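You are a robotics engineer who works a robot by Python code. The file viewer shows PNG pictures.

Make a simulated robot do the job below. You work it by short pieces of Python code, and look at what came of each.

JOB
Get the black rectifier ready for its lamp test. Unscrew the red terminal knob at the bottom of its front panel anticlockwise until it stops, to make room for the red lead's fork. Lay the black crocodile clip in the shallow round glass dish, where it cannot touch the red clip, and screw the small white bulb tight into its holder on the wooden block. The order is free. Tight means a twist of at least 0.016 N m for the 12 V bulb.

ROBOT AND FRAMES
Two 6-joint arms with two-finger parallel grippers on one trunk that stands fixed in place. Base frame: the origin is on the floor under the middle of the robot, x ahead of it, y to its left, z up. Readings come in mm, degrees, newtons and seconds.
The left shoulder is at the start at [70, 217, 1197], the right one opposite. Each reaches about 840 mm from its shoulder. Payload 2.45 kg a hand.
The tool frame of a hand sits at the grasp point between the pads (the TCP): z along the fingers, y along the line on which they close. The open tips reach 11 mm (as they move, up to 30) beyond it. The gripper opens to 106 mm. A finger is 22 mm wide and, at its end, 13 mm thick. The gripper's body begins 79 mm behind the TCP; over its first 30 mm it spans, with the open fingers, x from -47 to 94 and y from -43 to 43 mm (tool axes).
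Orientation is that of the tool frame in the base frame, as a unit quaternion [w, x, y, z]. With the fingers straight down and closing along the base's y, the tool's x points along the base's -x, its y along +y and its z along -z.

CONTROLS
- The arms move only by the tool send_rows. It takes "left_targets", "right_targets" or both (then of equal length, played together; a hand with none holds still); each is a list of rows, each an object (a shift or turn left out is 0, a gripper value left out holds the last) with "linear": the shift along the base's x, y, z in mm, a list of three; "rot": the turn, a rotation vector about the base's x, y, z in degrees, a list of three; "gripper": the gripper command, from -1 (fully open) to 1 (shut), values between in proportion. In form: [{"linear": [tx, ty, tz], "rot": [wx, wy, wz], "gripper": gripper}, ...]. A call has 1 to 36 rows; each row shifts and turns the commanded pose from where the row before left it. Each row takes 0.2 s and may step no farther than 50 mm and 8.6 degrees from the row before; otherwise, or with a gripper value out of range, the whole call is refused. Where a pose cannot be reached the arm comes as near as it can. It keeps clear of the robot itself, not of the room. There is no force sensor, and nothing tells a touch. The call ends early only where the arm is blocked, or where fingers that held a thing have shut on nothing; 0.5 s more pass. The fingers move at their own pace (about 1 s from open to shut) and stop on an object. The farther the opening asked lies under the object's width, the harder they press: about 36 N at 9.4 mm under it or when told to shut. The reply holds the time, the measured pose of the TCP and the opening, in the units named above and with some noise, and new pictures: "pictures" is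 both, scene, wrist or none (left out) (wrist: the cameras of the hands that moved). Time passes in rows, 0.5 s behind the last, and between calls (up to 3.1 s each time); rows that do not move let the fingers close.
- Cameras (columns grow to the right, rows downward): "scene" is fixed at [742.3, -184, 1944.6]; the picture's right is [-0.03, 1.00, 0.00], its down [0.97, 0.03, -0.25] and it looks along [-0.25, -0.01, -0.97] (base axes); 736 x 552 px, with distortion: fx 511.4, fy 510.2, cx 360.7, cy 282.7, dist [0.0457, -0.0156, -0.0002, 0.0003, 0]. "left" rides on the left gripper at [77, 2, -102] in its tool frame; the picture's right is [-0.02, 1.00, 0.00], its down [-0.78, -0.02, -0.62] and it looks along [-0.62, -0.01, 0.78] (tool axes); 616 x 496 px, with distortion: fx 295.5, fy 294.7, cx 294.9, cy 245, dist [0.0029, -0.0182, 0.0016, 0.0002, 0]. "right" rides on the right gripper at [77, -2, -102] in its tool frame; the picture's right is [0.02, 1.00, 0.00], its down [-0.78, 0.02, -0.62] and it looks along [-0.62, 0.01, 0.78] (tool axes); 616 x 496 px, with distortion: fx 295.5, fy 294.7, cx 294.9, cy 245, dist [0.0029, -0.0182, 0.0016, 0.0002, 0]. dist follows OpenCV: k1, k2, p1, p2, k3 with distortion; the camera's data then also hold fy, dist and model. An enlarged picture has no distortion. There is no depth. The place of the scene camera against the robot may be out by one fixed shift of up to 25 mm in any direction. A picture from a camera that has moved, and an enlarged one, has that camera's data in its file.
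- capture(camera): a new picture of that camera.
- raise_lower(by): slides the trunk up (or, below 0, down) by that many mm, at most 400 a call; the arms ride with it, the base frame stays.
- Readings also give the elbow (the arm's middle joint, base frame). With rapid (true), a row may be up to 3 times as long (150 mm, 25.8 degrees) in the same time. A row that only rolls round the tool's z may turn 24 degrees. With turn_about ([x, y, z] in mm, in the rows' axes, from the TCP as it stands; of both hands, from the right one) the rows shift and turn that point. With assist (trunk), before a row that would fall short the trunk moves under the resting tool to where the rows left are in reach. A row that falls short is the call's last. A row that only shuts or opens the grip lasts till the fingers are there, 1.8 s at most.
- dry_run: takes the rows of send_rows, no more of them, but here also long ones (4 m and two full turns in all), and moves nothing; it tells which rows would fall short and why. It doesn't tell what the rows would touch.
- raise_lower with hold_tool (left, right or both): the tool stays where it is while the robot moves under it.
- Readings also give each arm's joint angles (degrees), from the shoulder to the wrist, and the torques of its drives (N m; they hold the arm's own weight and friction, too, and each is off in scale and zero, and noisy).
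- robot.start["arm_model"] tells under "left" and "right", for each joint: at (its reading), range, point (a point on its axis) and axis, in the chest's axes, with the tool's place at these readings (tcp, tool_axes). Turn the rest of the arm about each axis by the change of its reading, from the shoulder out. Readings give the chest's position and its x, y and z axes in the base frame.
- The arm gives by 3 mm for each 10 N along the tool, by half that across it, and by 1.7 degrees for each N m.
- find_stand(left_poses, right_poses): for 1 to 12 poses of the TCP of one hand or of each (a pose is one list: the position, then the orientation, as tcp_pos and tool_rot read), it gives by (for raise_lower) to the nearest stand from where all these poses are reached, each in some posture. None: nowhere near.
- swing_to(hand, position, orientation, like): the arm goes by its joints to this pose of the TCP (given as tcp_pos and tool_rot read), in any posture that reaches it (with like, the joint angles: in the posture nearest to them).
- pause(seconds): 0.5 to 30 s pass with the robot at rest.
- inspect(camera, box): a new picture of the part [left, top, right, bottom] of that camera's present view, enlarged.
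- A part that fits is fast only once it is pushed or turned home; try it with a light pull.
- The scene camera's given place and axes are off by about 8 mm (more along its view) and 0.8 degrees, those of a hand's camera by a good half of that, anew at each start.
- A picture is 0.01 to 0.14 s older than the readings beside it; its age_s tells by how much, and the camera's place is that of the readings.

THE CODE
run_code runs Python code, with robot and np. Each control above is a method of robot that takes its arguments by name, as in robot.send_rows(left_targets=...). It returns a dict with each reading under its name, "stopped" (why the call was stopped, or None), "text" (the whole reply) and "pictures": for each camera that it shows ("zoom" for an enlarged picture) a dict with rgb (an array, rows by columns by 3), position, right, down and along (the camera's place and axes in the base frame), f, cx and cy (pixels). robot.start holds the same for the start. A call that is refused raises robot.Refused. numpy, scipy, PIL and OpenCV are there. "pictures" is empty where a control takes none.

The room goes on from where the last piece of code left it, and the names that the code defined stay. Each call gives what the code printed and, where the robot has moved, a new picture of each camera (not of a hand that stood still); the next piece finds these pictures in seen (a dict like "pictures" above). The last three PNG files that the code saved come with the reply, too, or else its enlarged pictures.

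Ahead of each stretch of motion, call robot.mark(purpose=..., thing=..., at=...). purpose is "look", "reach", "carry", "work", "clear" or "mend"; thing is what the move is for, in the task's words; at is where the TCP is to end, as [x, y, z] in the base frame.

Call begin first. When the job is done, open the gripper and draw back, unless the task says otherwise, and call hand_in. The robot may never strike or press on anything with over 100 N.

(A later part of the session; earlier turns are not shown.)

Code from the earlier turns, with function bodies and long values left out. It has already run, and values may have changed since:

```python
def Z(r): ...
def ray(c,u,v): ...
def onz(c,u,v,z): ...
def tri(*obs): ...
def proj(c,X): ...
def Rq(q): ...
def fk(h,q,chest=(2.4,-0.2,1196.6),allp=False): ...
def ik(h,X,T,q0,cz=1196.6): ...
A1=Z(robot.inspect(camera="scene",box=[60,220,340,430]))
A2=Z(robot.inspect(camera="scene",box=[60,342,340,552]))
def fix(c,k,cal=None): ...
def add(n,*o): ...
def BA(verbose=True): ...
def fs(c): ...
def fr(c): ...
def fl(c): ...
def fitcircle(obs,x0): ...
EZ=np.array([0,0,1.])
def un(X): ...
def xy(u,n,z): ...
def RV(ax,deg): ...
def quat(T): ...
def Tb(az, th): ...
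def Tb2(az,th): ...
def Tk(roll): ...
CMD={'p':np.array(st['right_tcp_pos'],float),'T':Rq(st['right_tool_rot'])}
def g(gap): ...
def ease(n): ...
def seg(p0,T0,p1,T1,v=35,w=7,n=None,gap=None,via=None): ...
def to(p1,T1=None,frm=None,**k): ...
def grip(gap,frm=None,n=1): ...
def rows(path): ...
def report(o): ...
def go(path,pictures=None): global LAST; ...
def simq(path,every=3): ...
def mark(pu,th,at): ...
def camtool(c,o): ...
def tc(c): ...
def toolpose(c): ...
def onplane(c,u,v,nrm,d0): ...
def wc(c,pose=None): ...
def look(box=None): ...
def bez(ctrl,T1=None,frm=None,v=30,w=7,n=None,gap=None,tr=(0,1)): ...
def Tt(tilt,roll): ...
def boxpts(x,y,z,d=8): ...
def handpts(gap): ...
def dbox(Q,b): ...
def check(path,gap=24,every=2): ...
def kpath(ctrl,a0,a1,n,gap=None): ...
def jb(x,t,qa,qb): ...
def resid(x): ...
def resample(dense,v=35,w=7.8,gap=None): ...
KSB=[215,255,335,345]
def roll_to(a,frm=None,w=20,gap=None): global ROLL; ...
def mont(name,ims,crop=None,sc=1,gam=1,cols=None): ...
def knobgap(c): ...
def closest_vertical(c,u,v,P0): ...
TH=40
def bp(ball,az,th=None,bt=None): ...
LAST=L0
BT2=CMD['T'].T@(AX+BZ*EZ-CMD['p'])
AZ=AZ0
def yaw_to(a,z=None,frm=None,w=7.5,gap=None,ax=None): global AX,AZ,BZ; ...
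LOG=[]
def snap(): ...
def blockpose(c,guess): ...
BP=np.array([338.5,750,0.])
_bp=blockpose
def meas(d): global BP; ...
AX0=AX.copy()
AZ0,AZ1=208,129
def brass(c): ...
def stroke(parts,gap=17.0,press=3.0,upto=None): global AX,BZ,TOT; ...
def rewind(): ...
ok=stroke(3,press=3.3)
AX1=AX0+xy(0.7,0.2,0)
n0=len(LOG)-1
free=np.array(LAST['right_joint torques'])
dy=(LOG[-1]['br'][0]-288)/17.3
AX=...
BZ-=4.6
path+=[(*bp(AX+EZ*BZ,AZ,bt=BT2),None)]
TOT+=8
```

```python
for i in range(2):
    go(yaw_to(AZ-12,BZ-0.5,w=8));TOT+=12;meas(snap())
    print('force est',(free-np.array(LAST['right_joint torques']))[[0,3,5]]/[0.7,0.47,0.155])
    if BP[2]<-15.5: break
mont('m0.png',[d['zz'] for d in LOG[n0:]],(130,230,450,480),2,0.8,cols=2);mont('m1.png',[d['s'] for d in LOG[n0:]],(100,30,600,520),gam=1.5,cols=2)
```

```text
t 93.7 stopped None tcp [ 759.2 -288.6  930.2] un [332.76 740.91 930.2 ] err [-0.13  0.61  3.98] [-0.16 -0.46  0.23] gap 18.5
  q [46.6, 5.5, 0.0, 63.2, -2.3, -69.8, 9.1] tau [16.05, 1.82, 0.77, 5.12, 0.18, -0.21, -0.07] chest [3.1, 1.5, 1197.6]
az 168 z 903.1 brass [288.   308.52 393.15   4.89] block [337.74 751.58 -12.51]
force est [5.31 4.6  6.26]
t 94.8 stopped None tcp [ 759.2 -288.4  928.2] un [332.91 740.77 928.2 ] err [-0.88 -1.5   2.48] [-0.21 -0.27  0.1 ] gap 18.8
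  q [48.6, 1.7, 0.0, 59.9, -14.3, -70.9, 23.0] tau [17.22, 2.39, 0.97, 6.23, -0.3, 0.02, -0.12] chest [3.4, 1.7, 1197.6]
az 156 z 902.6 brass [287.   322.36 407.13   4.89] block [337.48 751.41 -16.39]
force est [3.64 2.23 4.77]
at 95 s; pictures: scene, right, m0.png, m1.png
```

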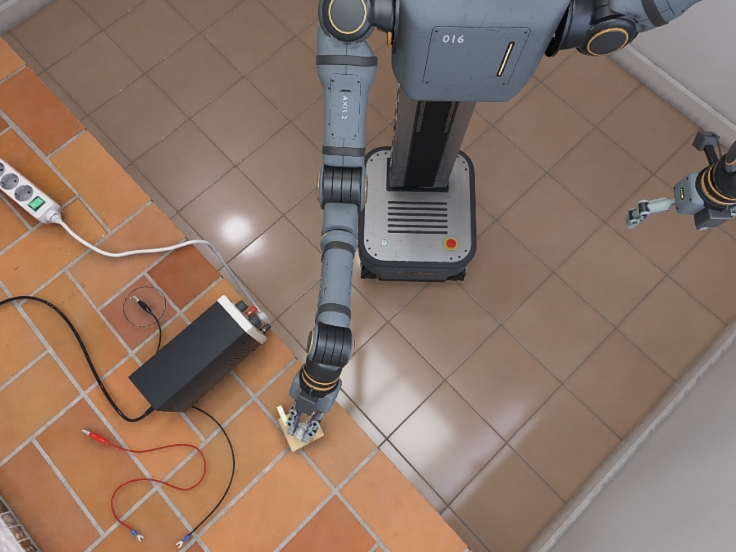

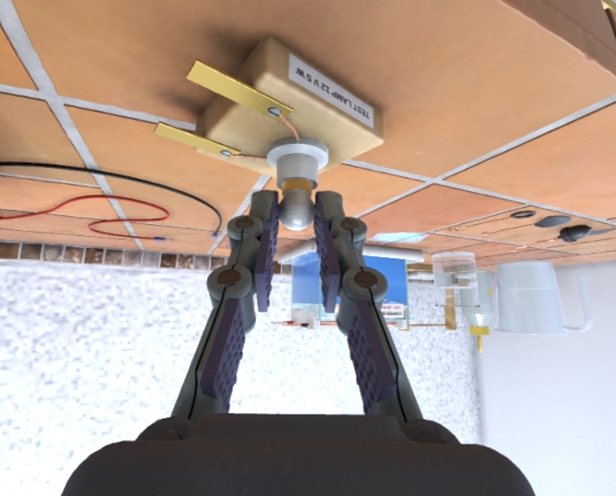

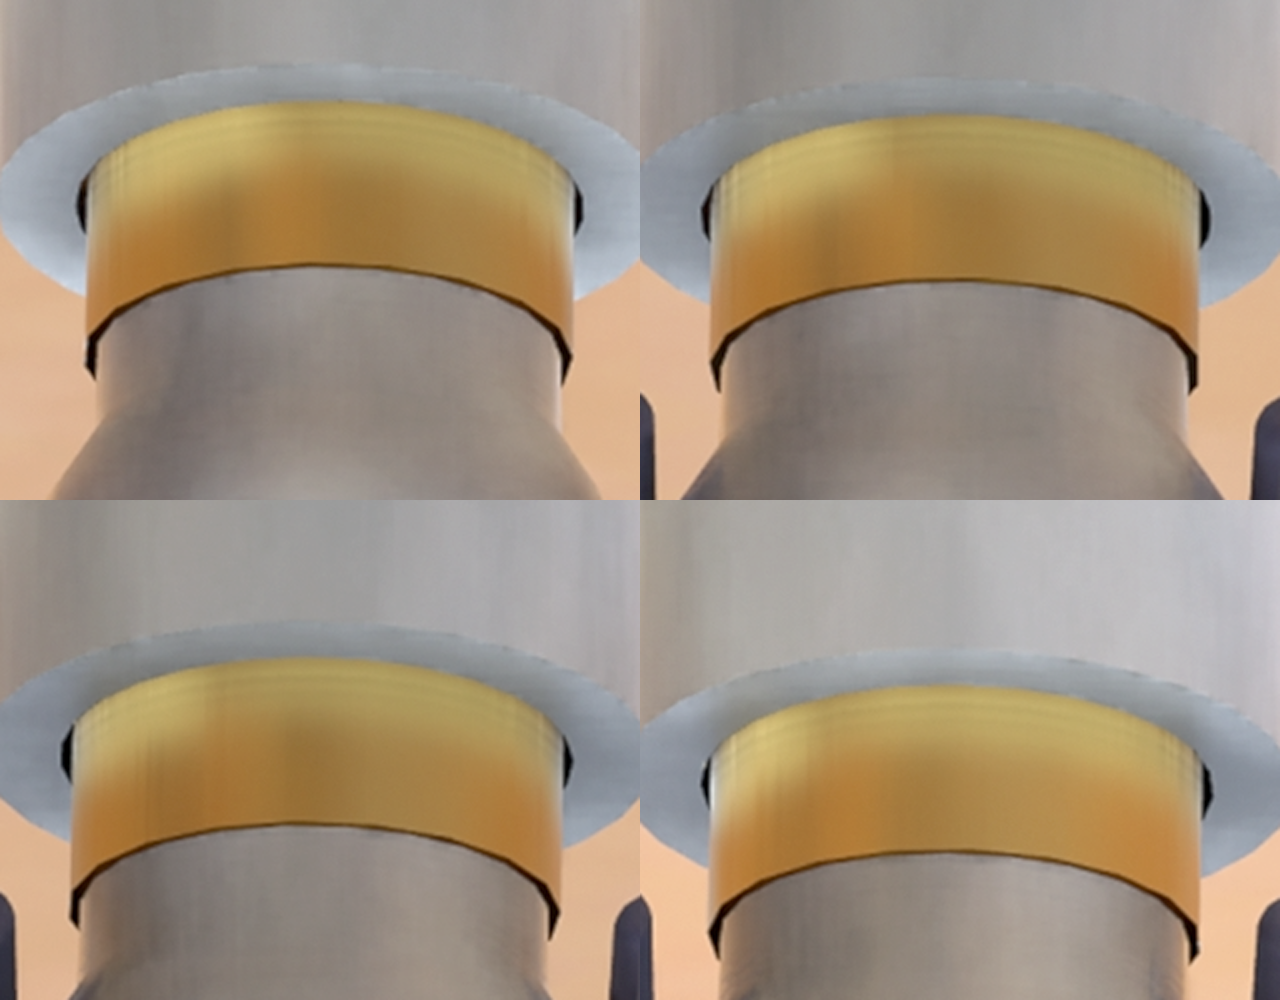

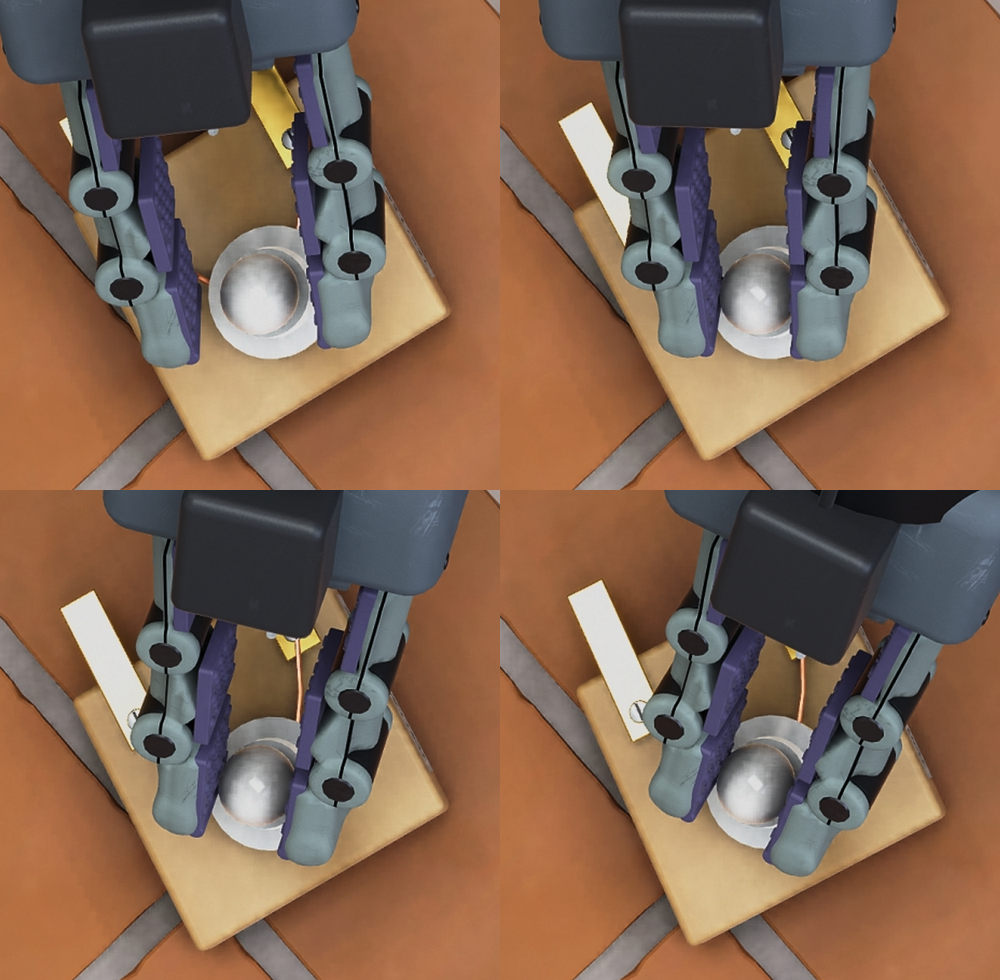

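```python
pe=CMD['p']+85*EZ-55*np.array([CMD['T'][0,2],CMD['T'][1,2],0])/np.sin(np.radians(TH))
path=grip(34)
path=bez([CMD['p']+35*EZ,pe],frm=path,v=26)
path=[(p,T,(gp if i<3 else 106)) for i,(p,T,gp) in enumerate(path)]
check(path,every=2)
d=robot.dry_run(right_targets=rows(path))['text'];print(d);assert 'every row' in d
mark("clear","small white bulb",pe)
o=go(path)
E1=look([225,30,375,150]);E2=Z(robot.inspect(camera="scene",box=[262,390,342,460]));E3=Z(robot.inspect(camera="scene",box=[60,220,340,430]));E4=Z(robot.inspect(camera="scene",box=[60,342,340,552]));E5=Z(robot.inspect(camera="scene",box=KSB))
print(_bp(E2,BP),knobgap(E5))
mont('m0.png',[E1,E2],(0,0,616,490));mont('m1.png',[A1,E3,A2,E4],cols=2)
```

```text
0 [335. 740. 926.] [ 49.   2.   0.  57. -15. -70.  24.] 0.0 {'table': (37, 72, 133), 'rect': (120, 105, 104), 'dials': (129, 110, 120), 'cable': (310, 289, 236), 'block': (16, 86, 123)} [ 315. -224. 1028.]
2 [332. 733. 953.] [ 49.   1.   0.  62. -14. -75.  22.] 0.0 {'table': (65, 101, 161), 'rect': (117, 105, 109), 'dials': (130, 114, 131), 'cable': (316, 294, 241), 'block': (43, 113, 151)} [ 316. -223. 1028.]
4 [322. 708. 990.] [ 47.  -0.   0.  73. -15. -83.  21.] 0.0 {'table': (102, 145, 201), 'rect': (85, 105, 123), 'dials': (103, 117, 150), 'cable': (290, 298, 248), 'block': (80, 157, 195)} [ 309. -216. 1018.]
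6 [ 315.  689. 1011.] [ 46.  -1.   0.  80. -16. -89.  19.] 0.0 {'table': (122, 172, 225), 'rect': (80, 109, 137), 'dials': (101, 125, 164), 'cable': (289, 302, 254), 'block': (101, 186, 221)} [ 304. -209. 1012.]
every row is in reach
t 97.2 stopped None tcp [ 708.7 -264.4 1012.1] un [ 314.17  688.09 1012.1 ] err [-1.13  0.13  1.38] [ 0.15  0.02 -0.03] gap 105.7
  q [45.4, -1.2, 0.0, 81.8, -16.2, -89.6, 19.3] tau [17.85, 1.14, 0.93, 6.7, -0.18, 0.76, -0.17] chest [3.7, -0.1, 1196.9]
[337.96 751.11 -17.5 ] [670.99 676.7 ]
at 97 s; pictures: scene, right, m0.png, m1.png
```

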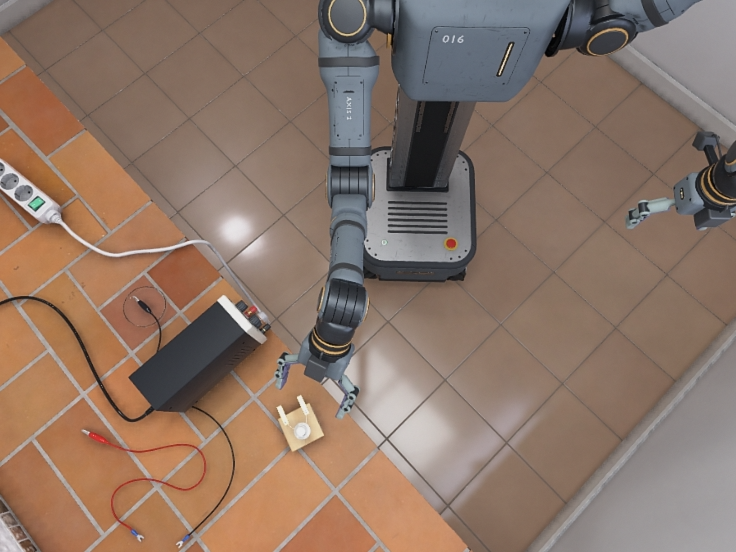

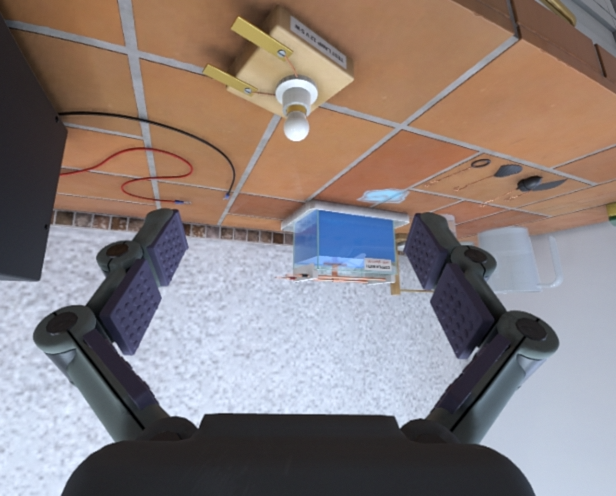

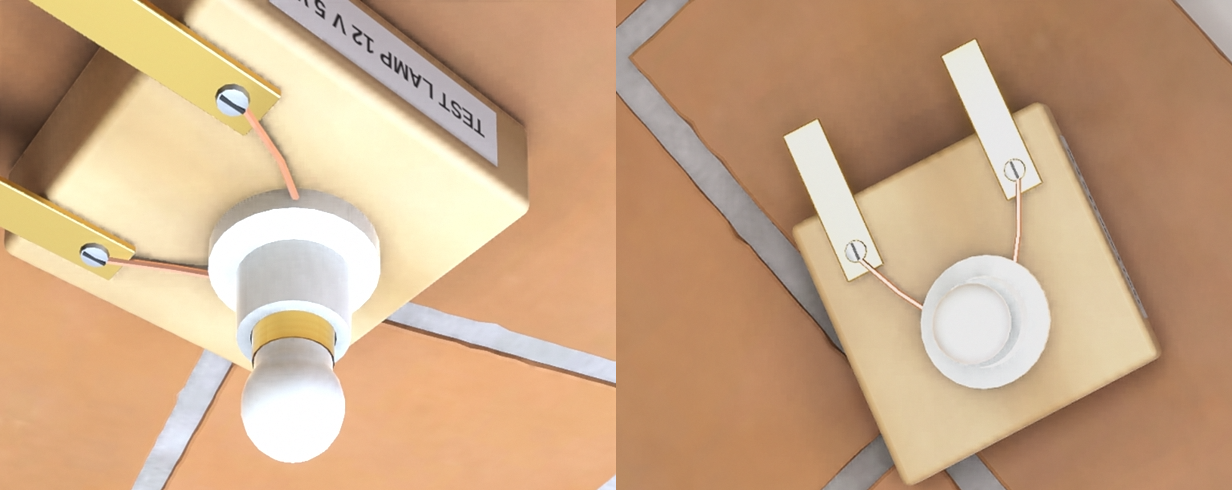

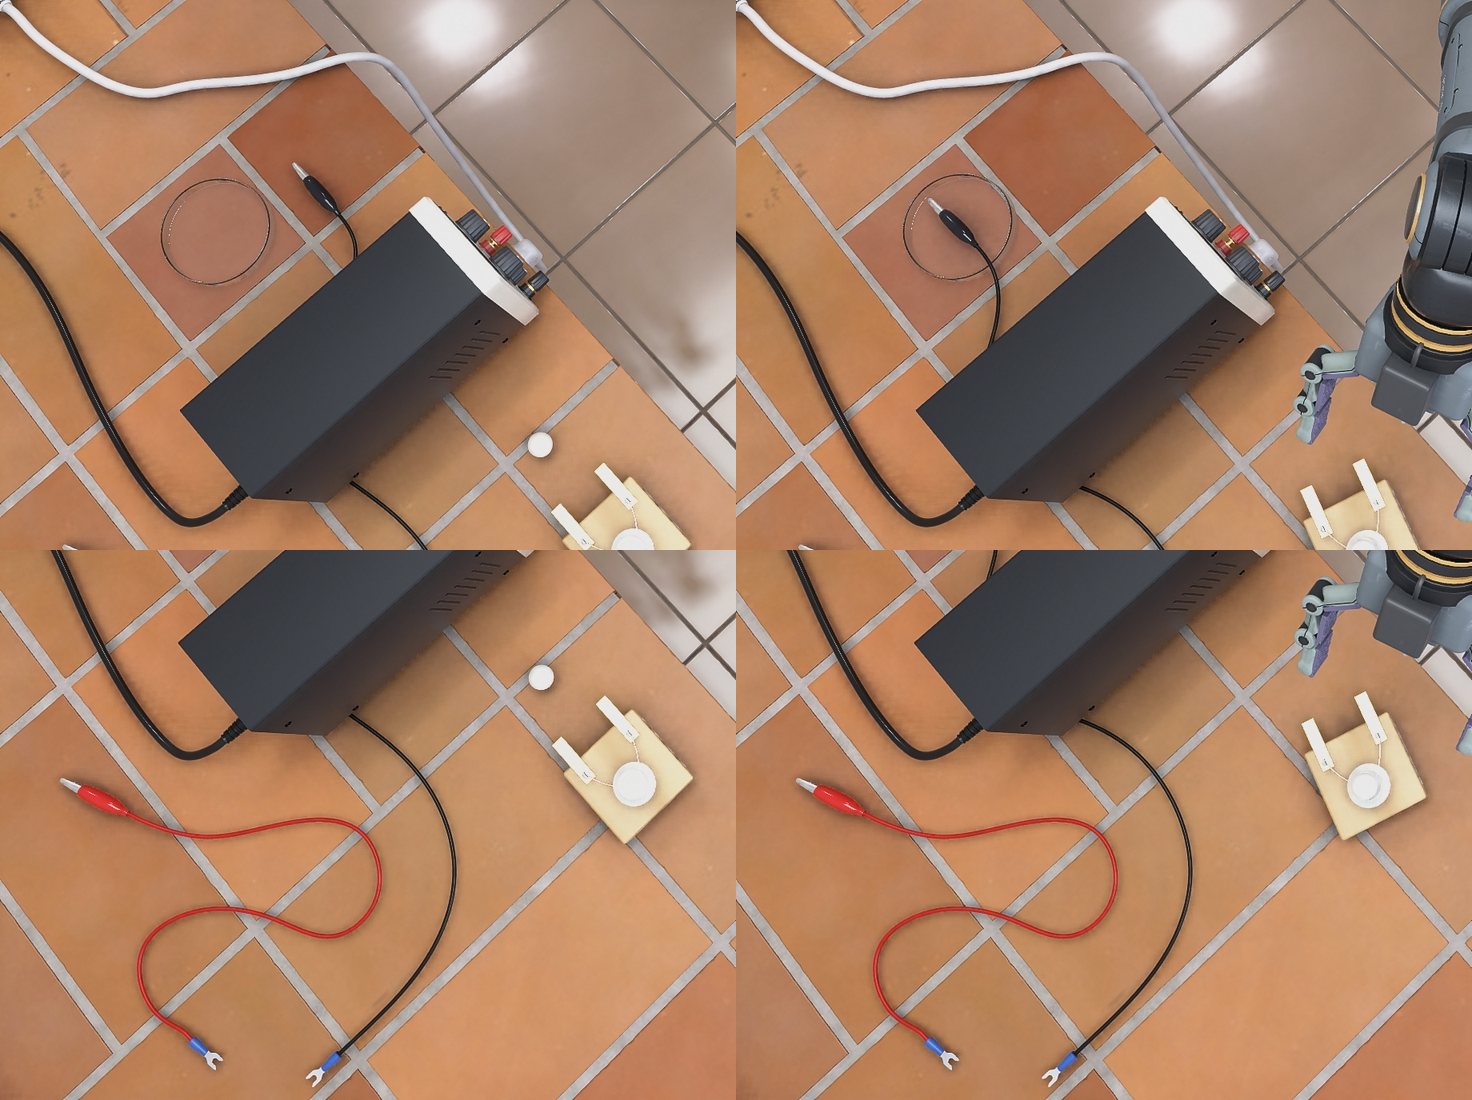

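Request:
hand_in()

```text
Handed in.
```

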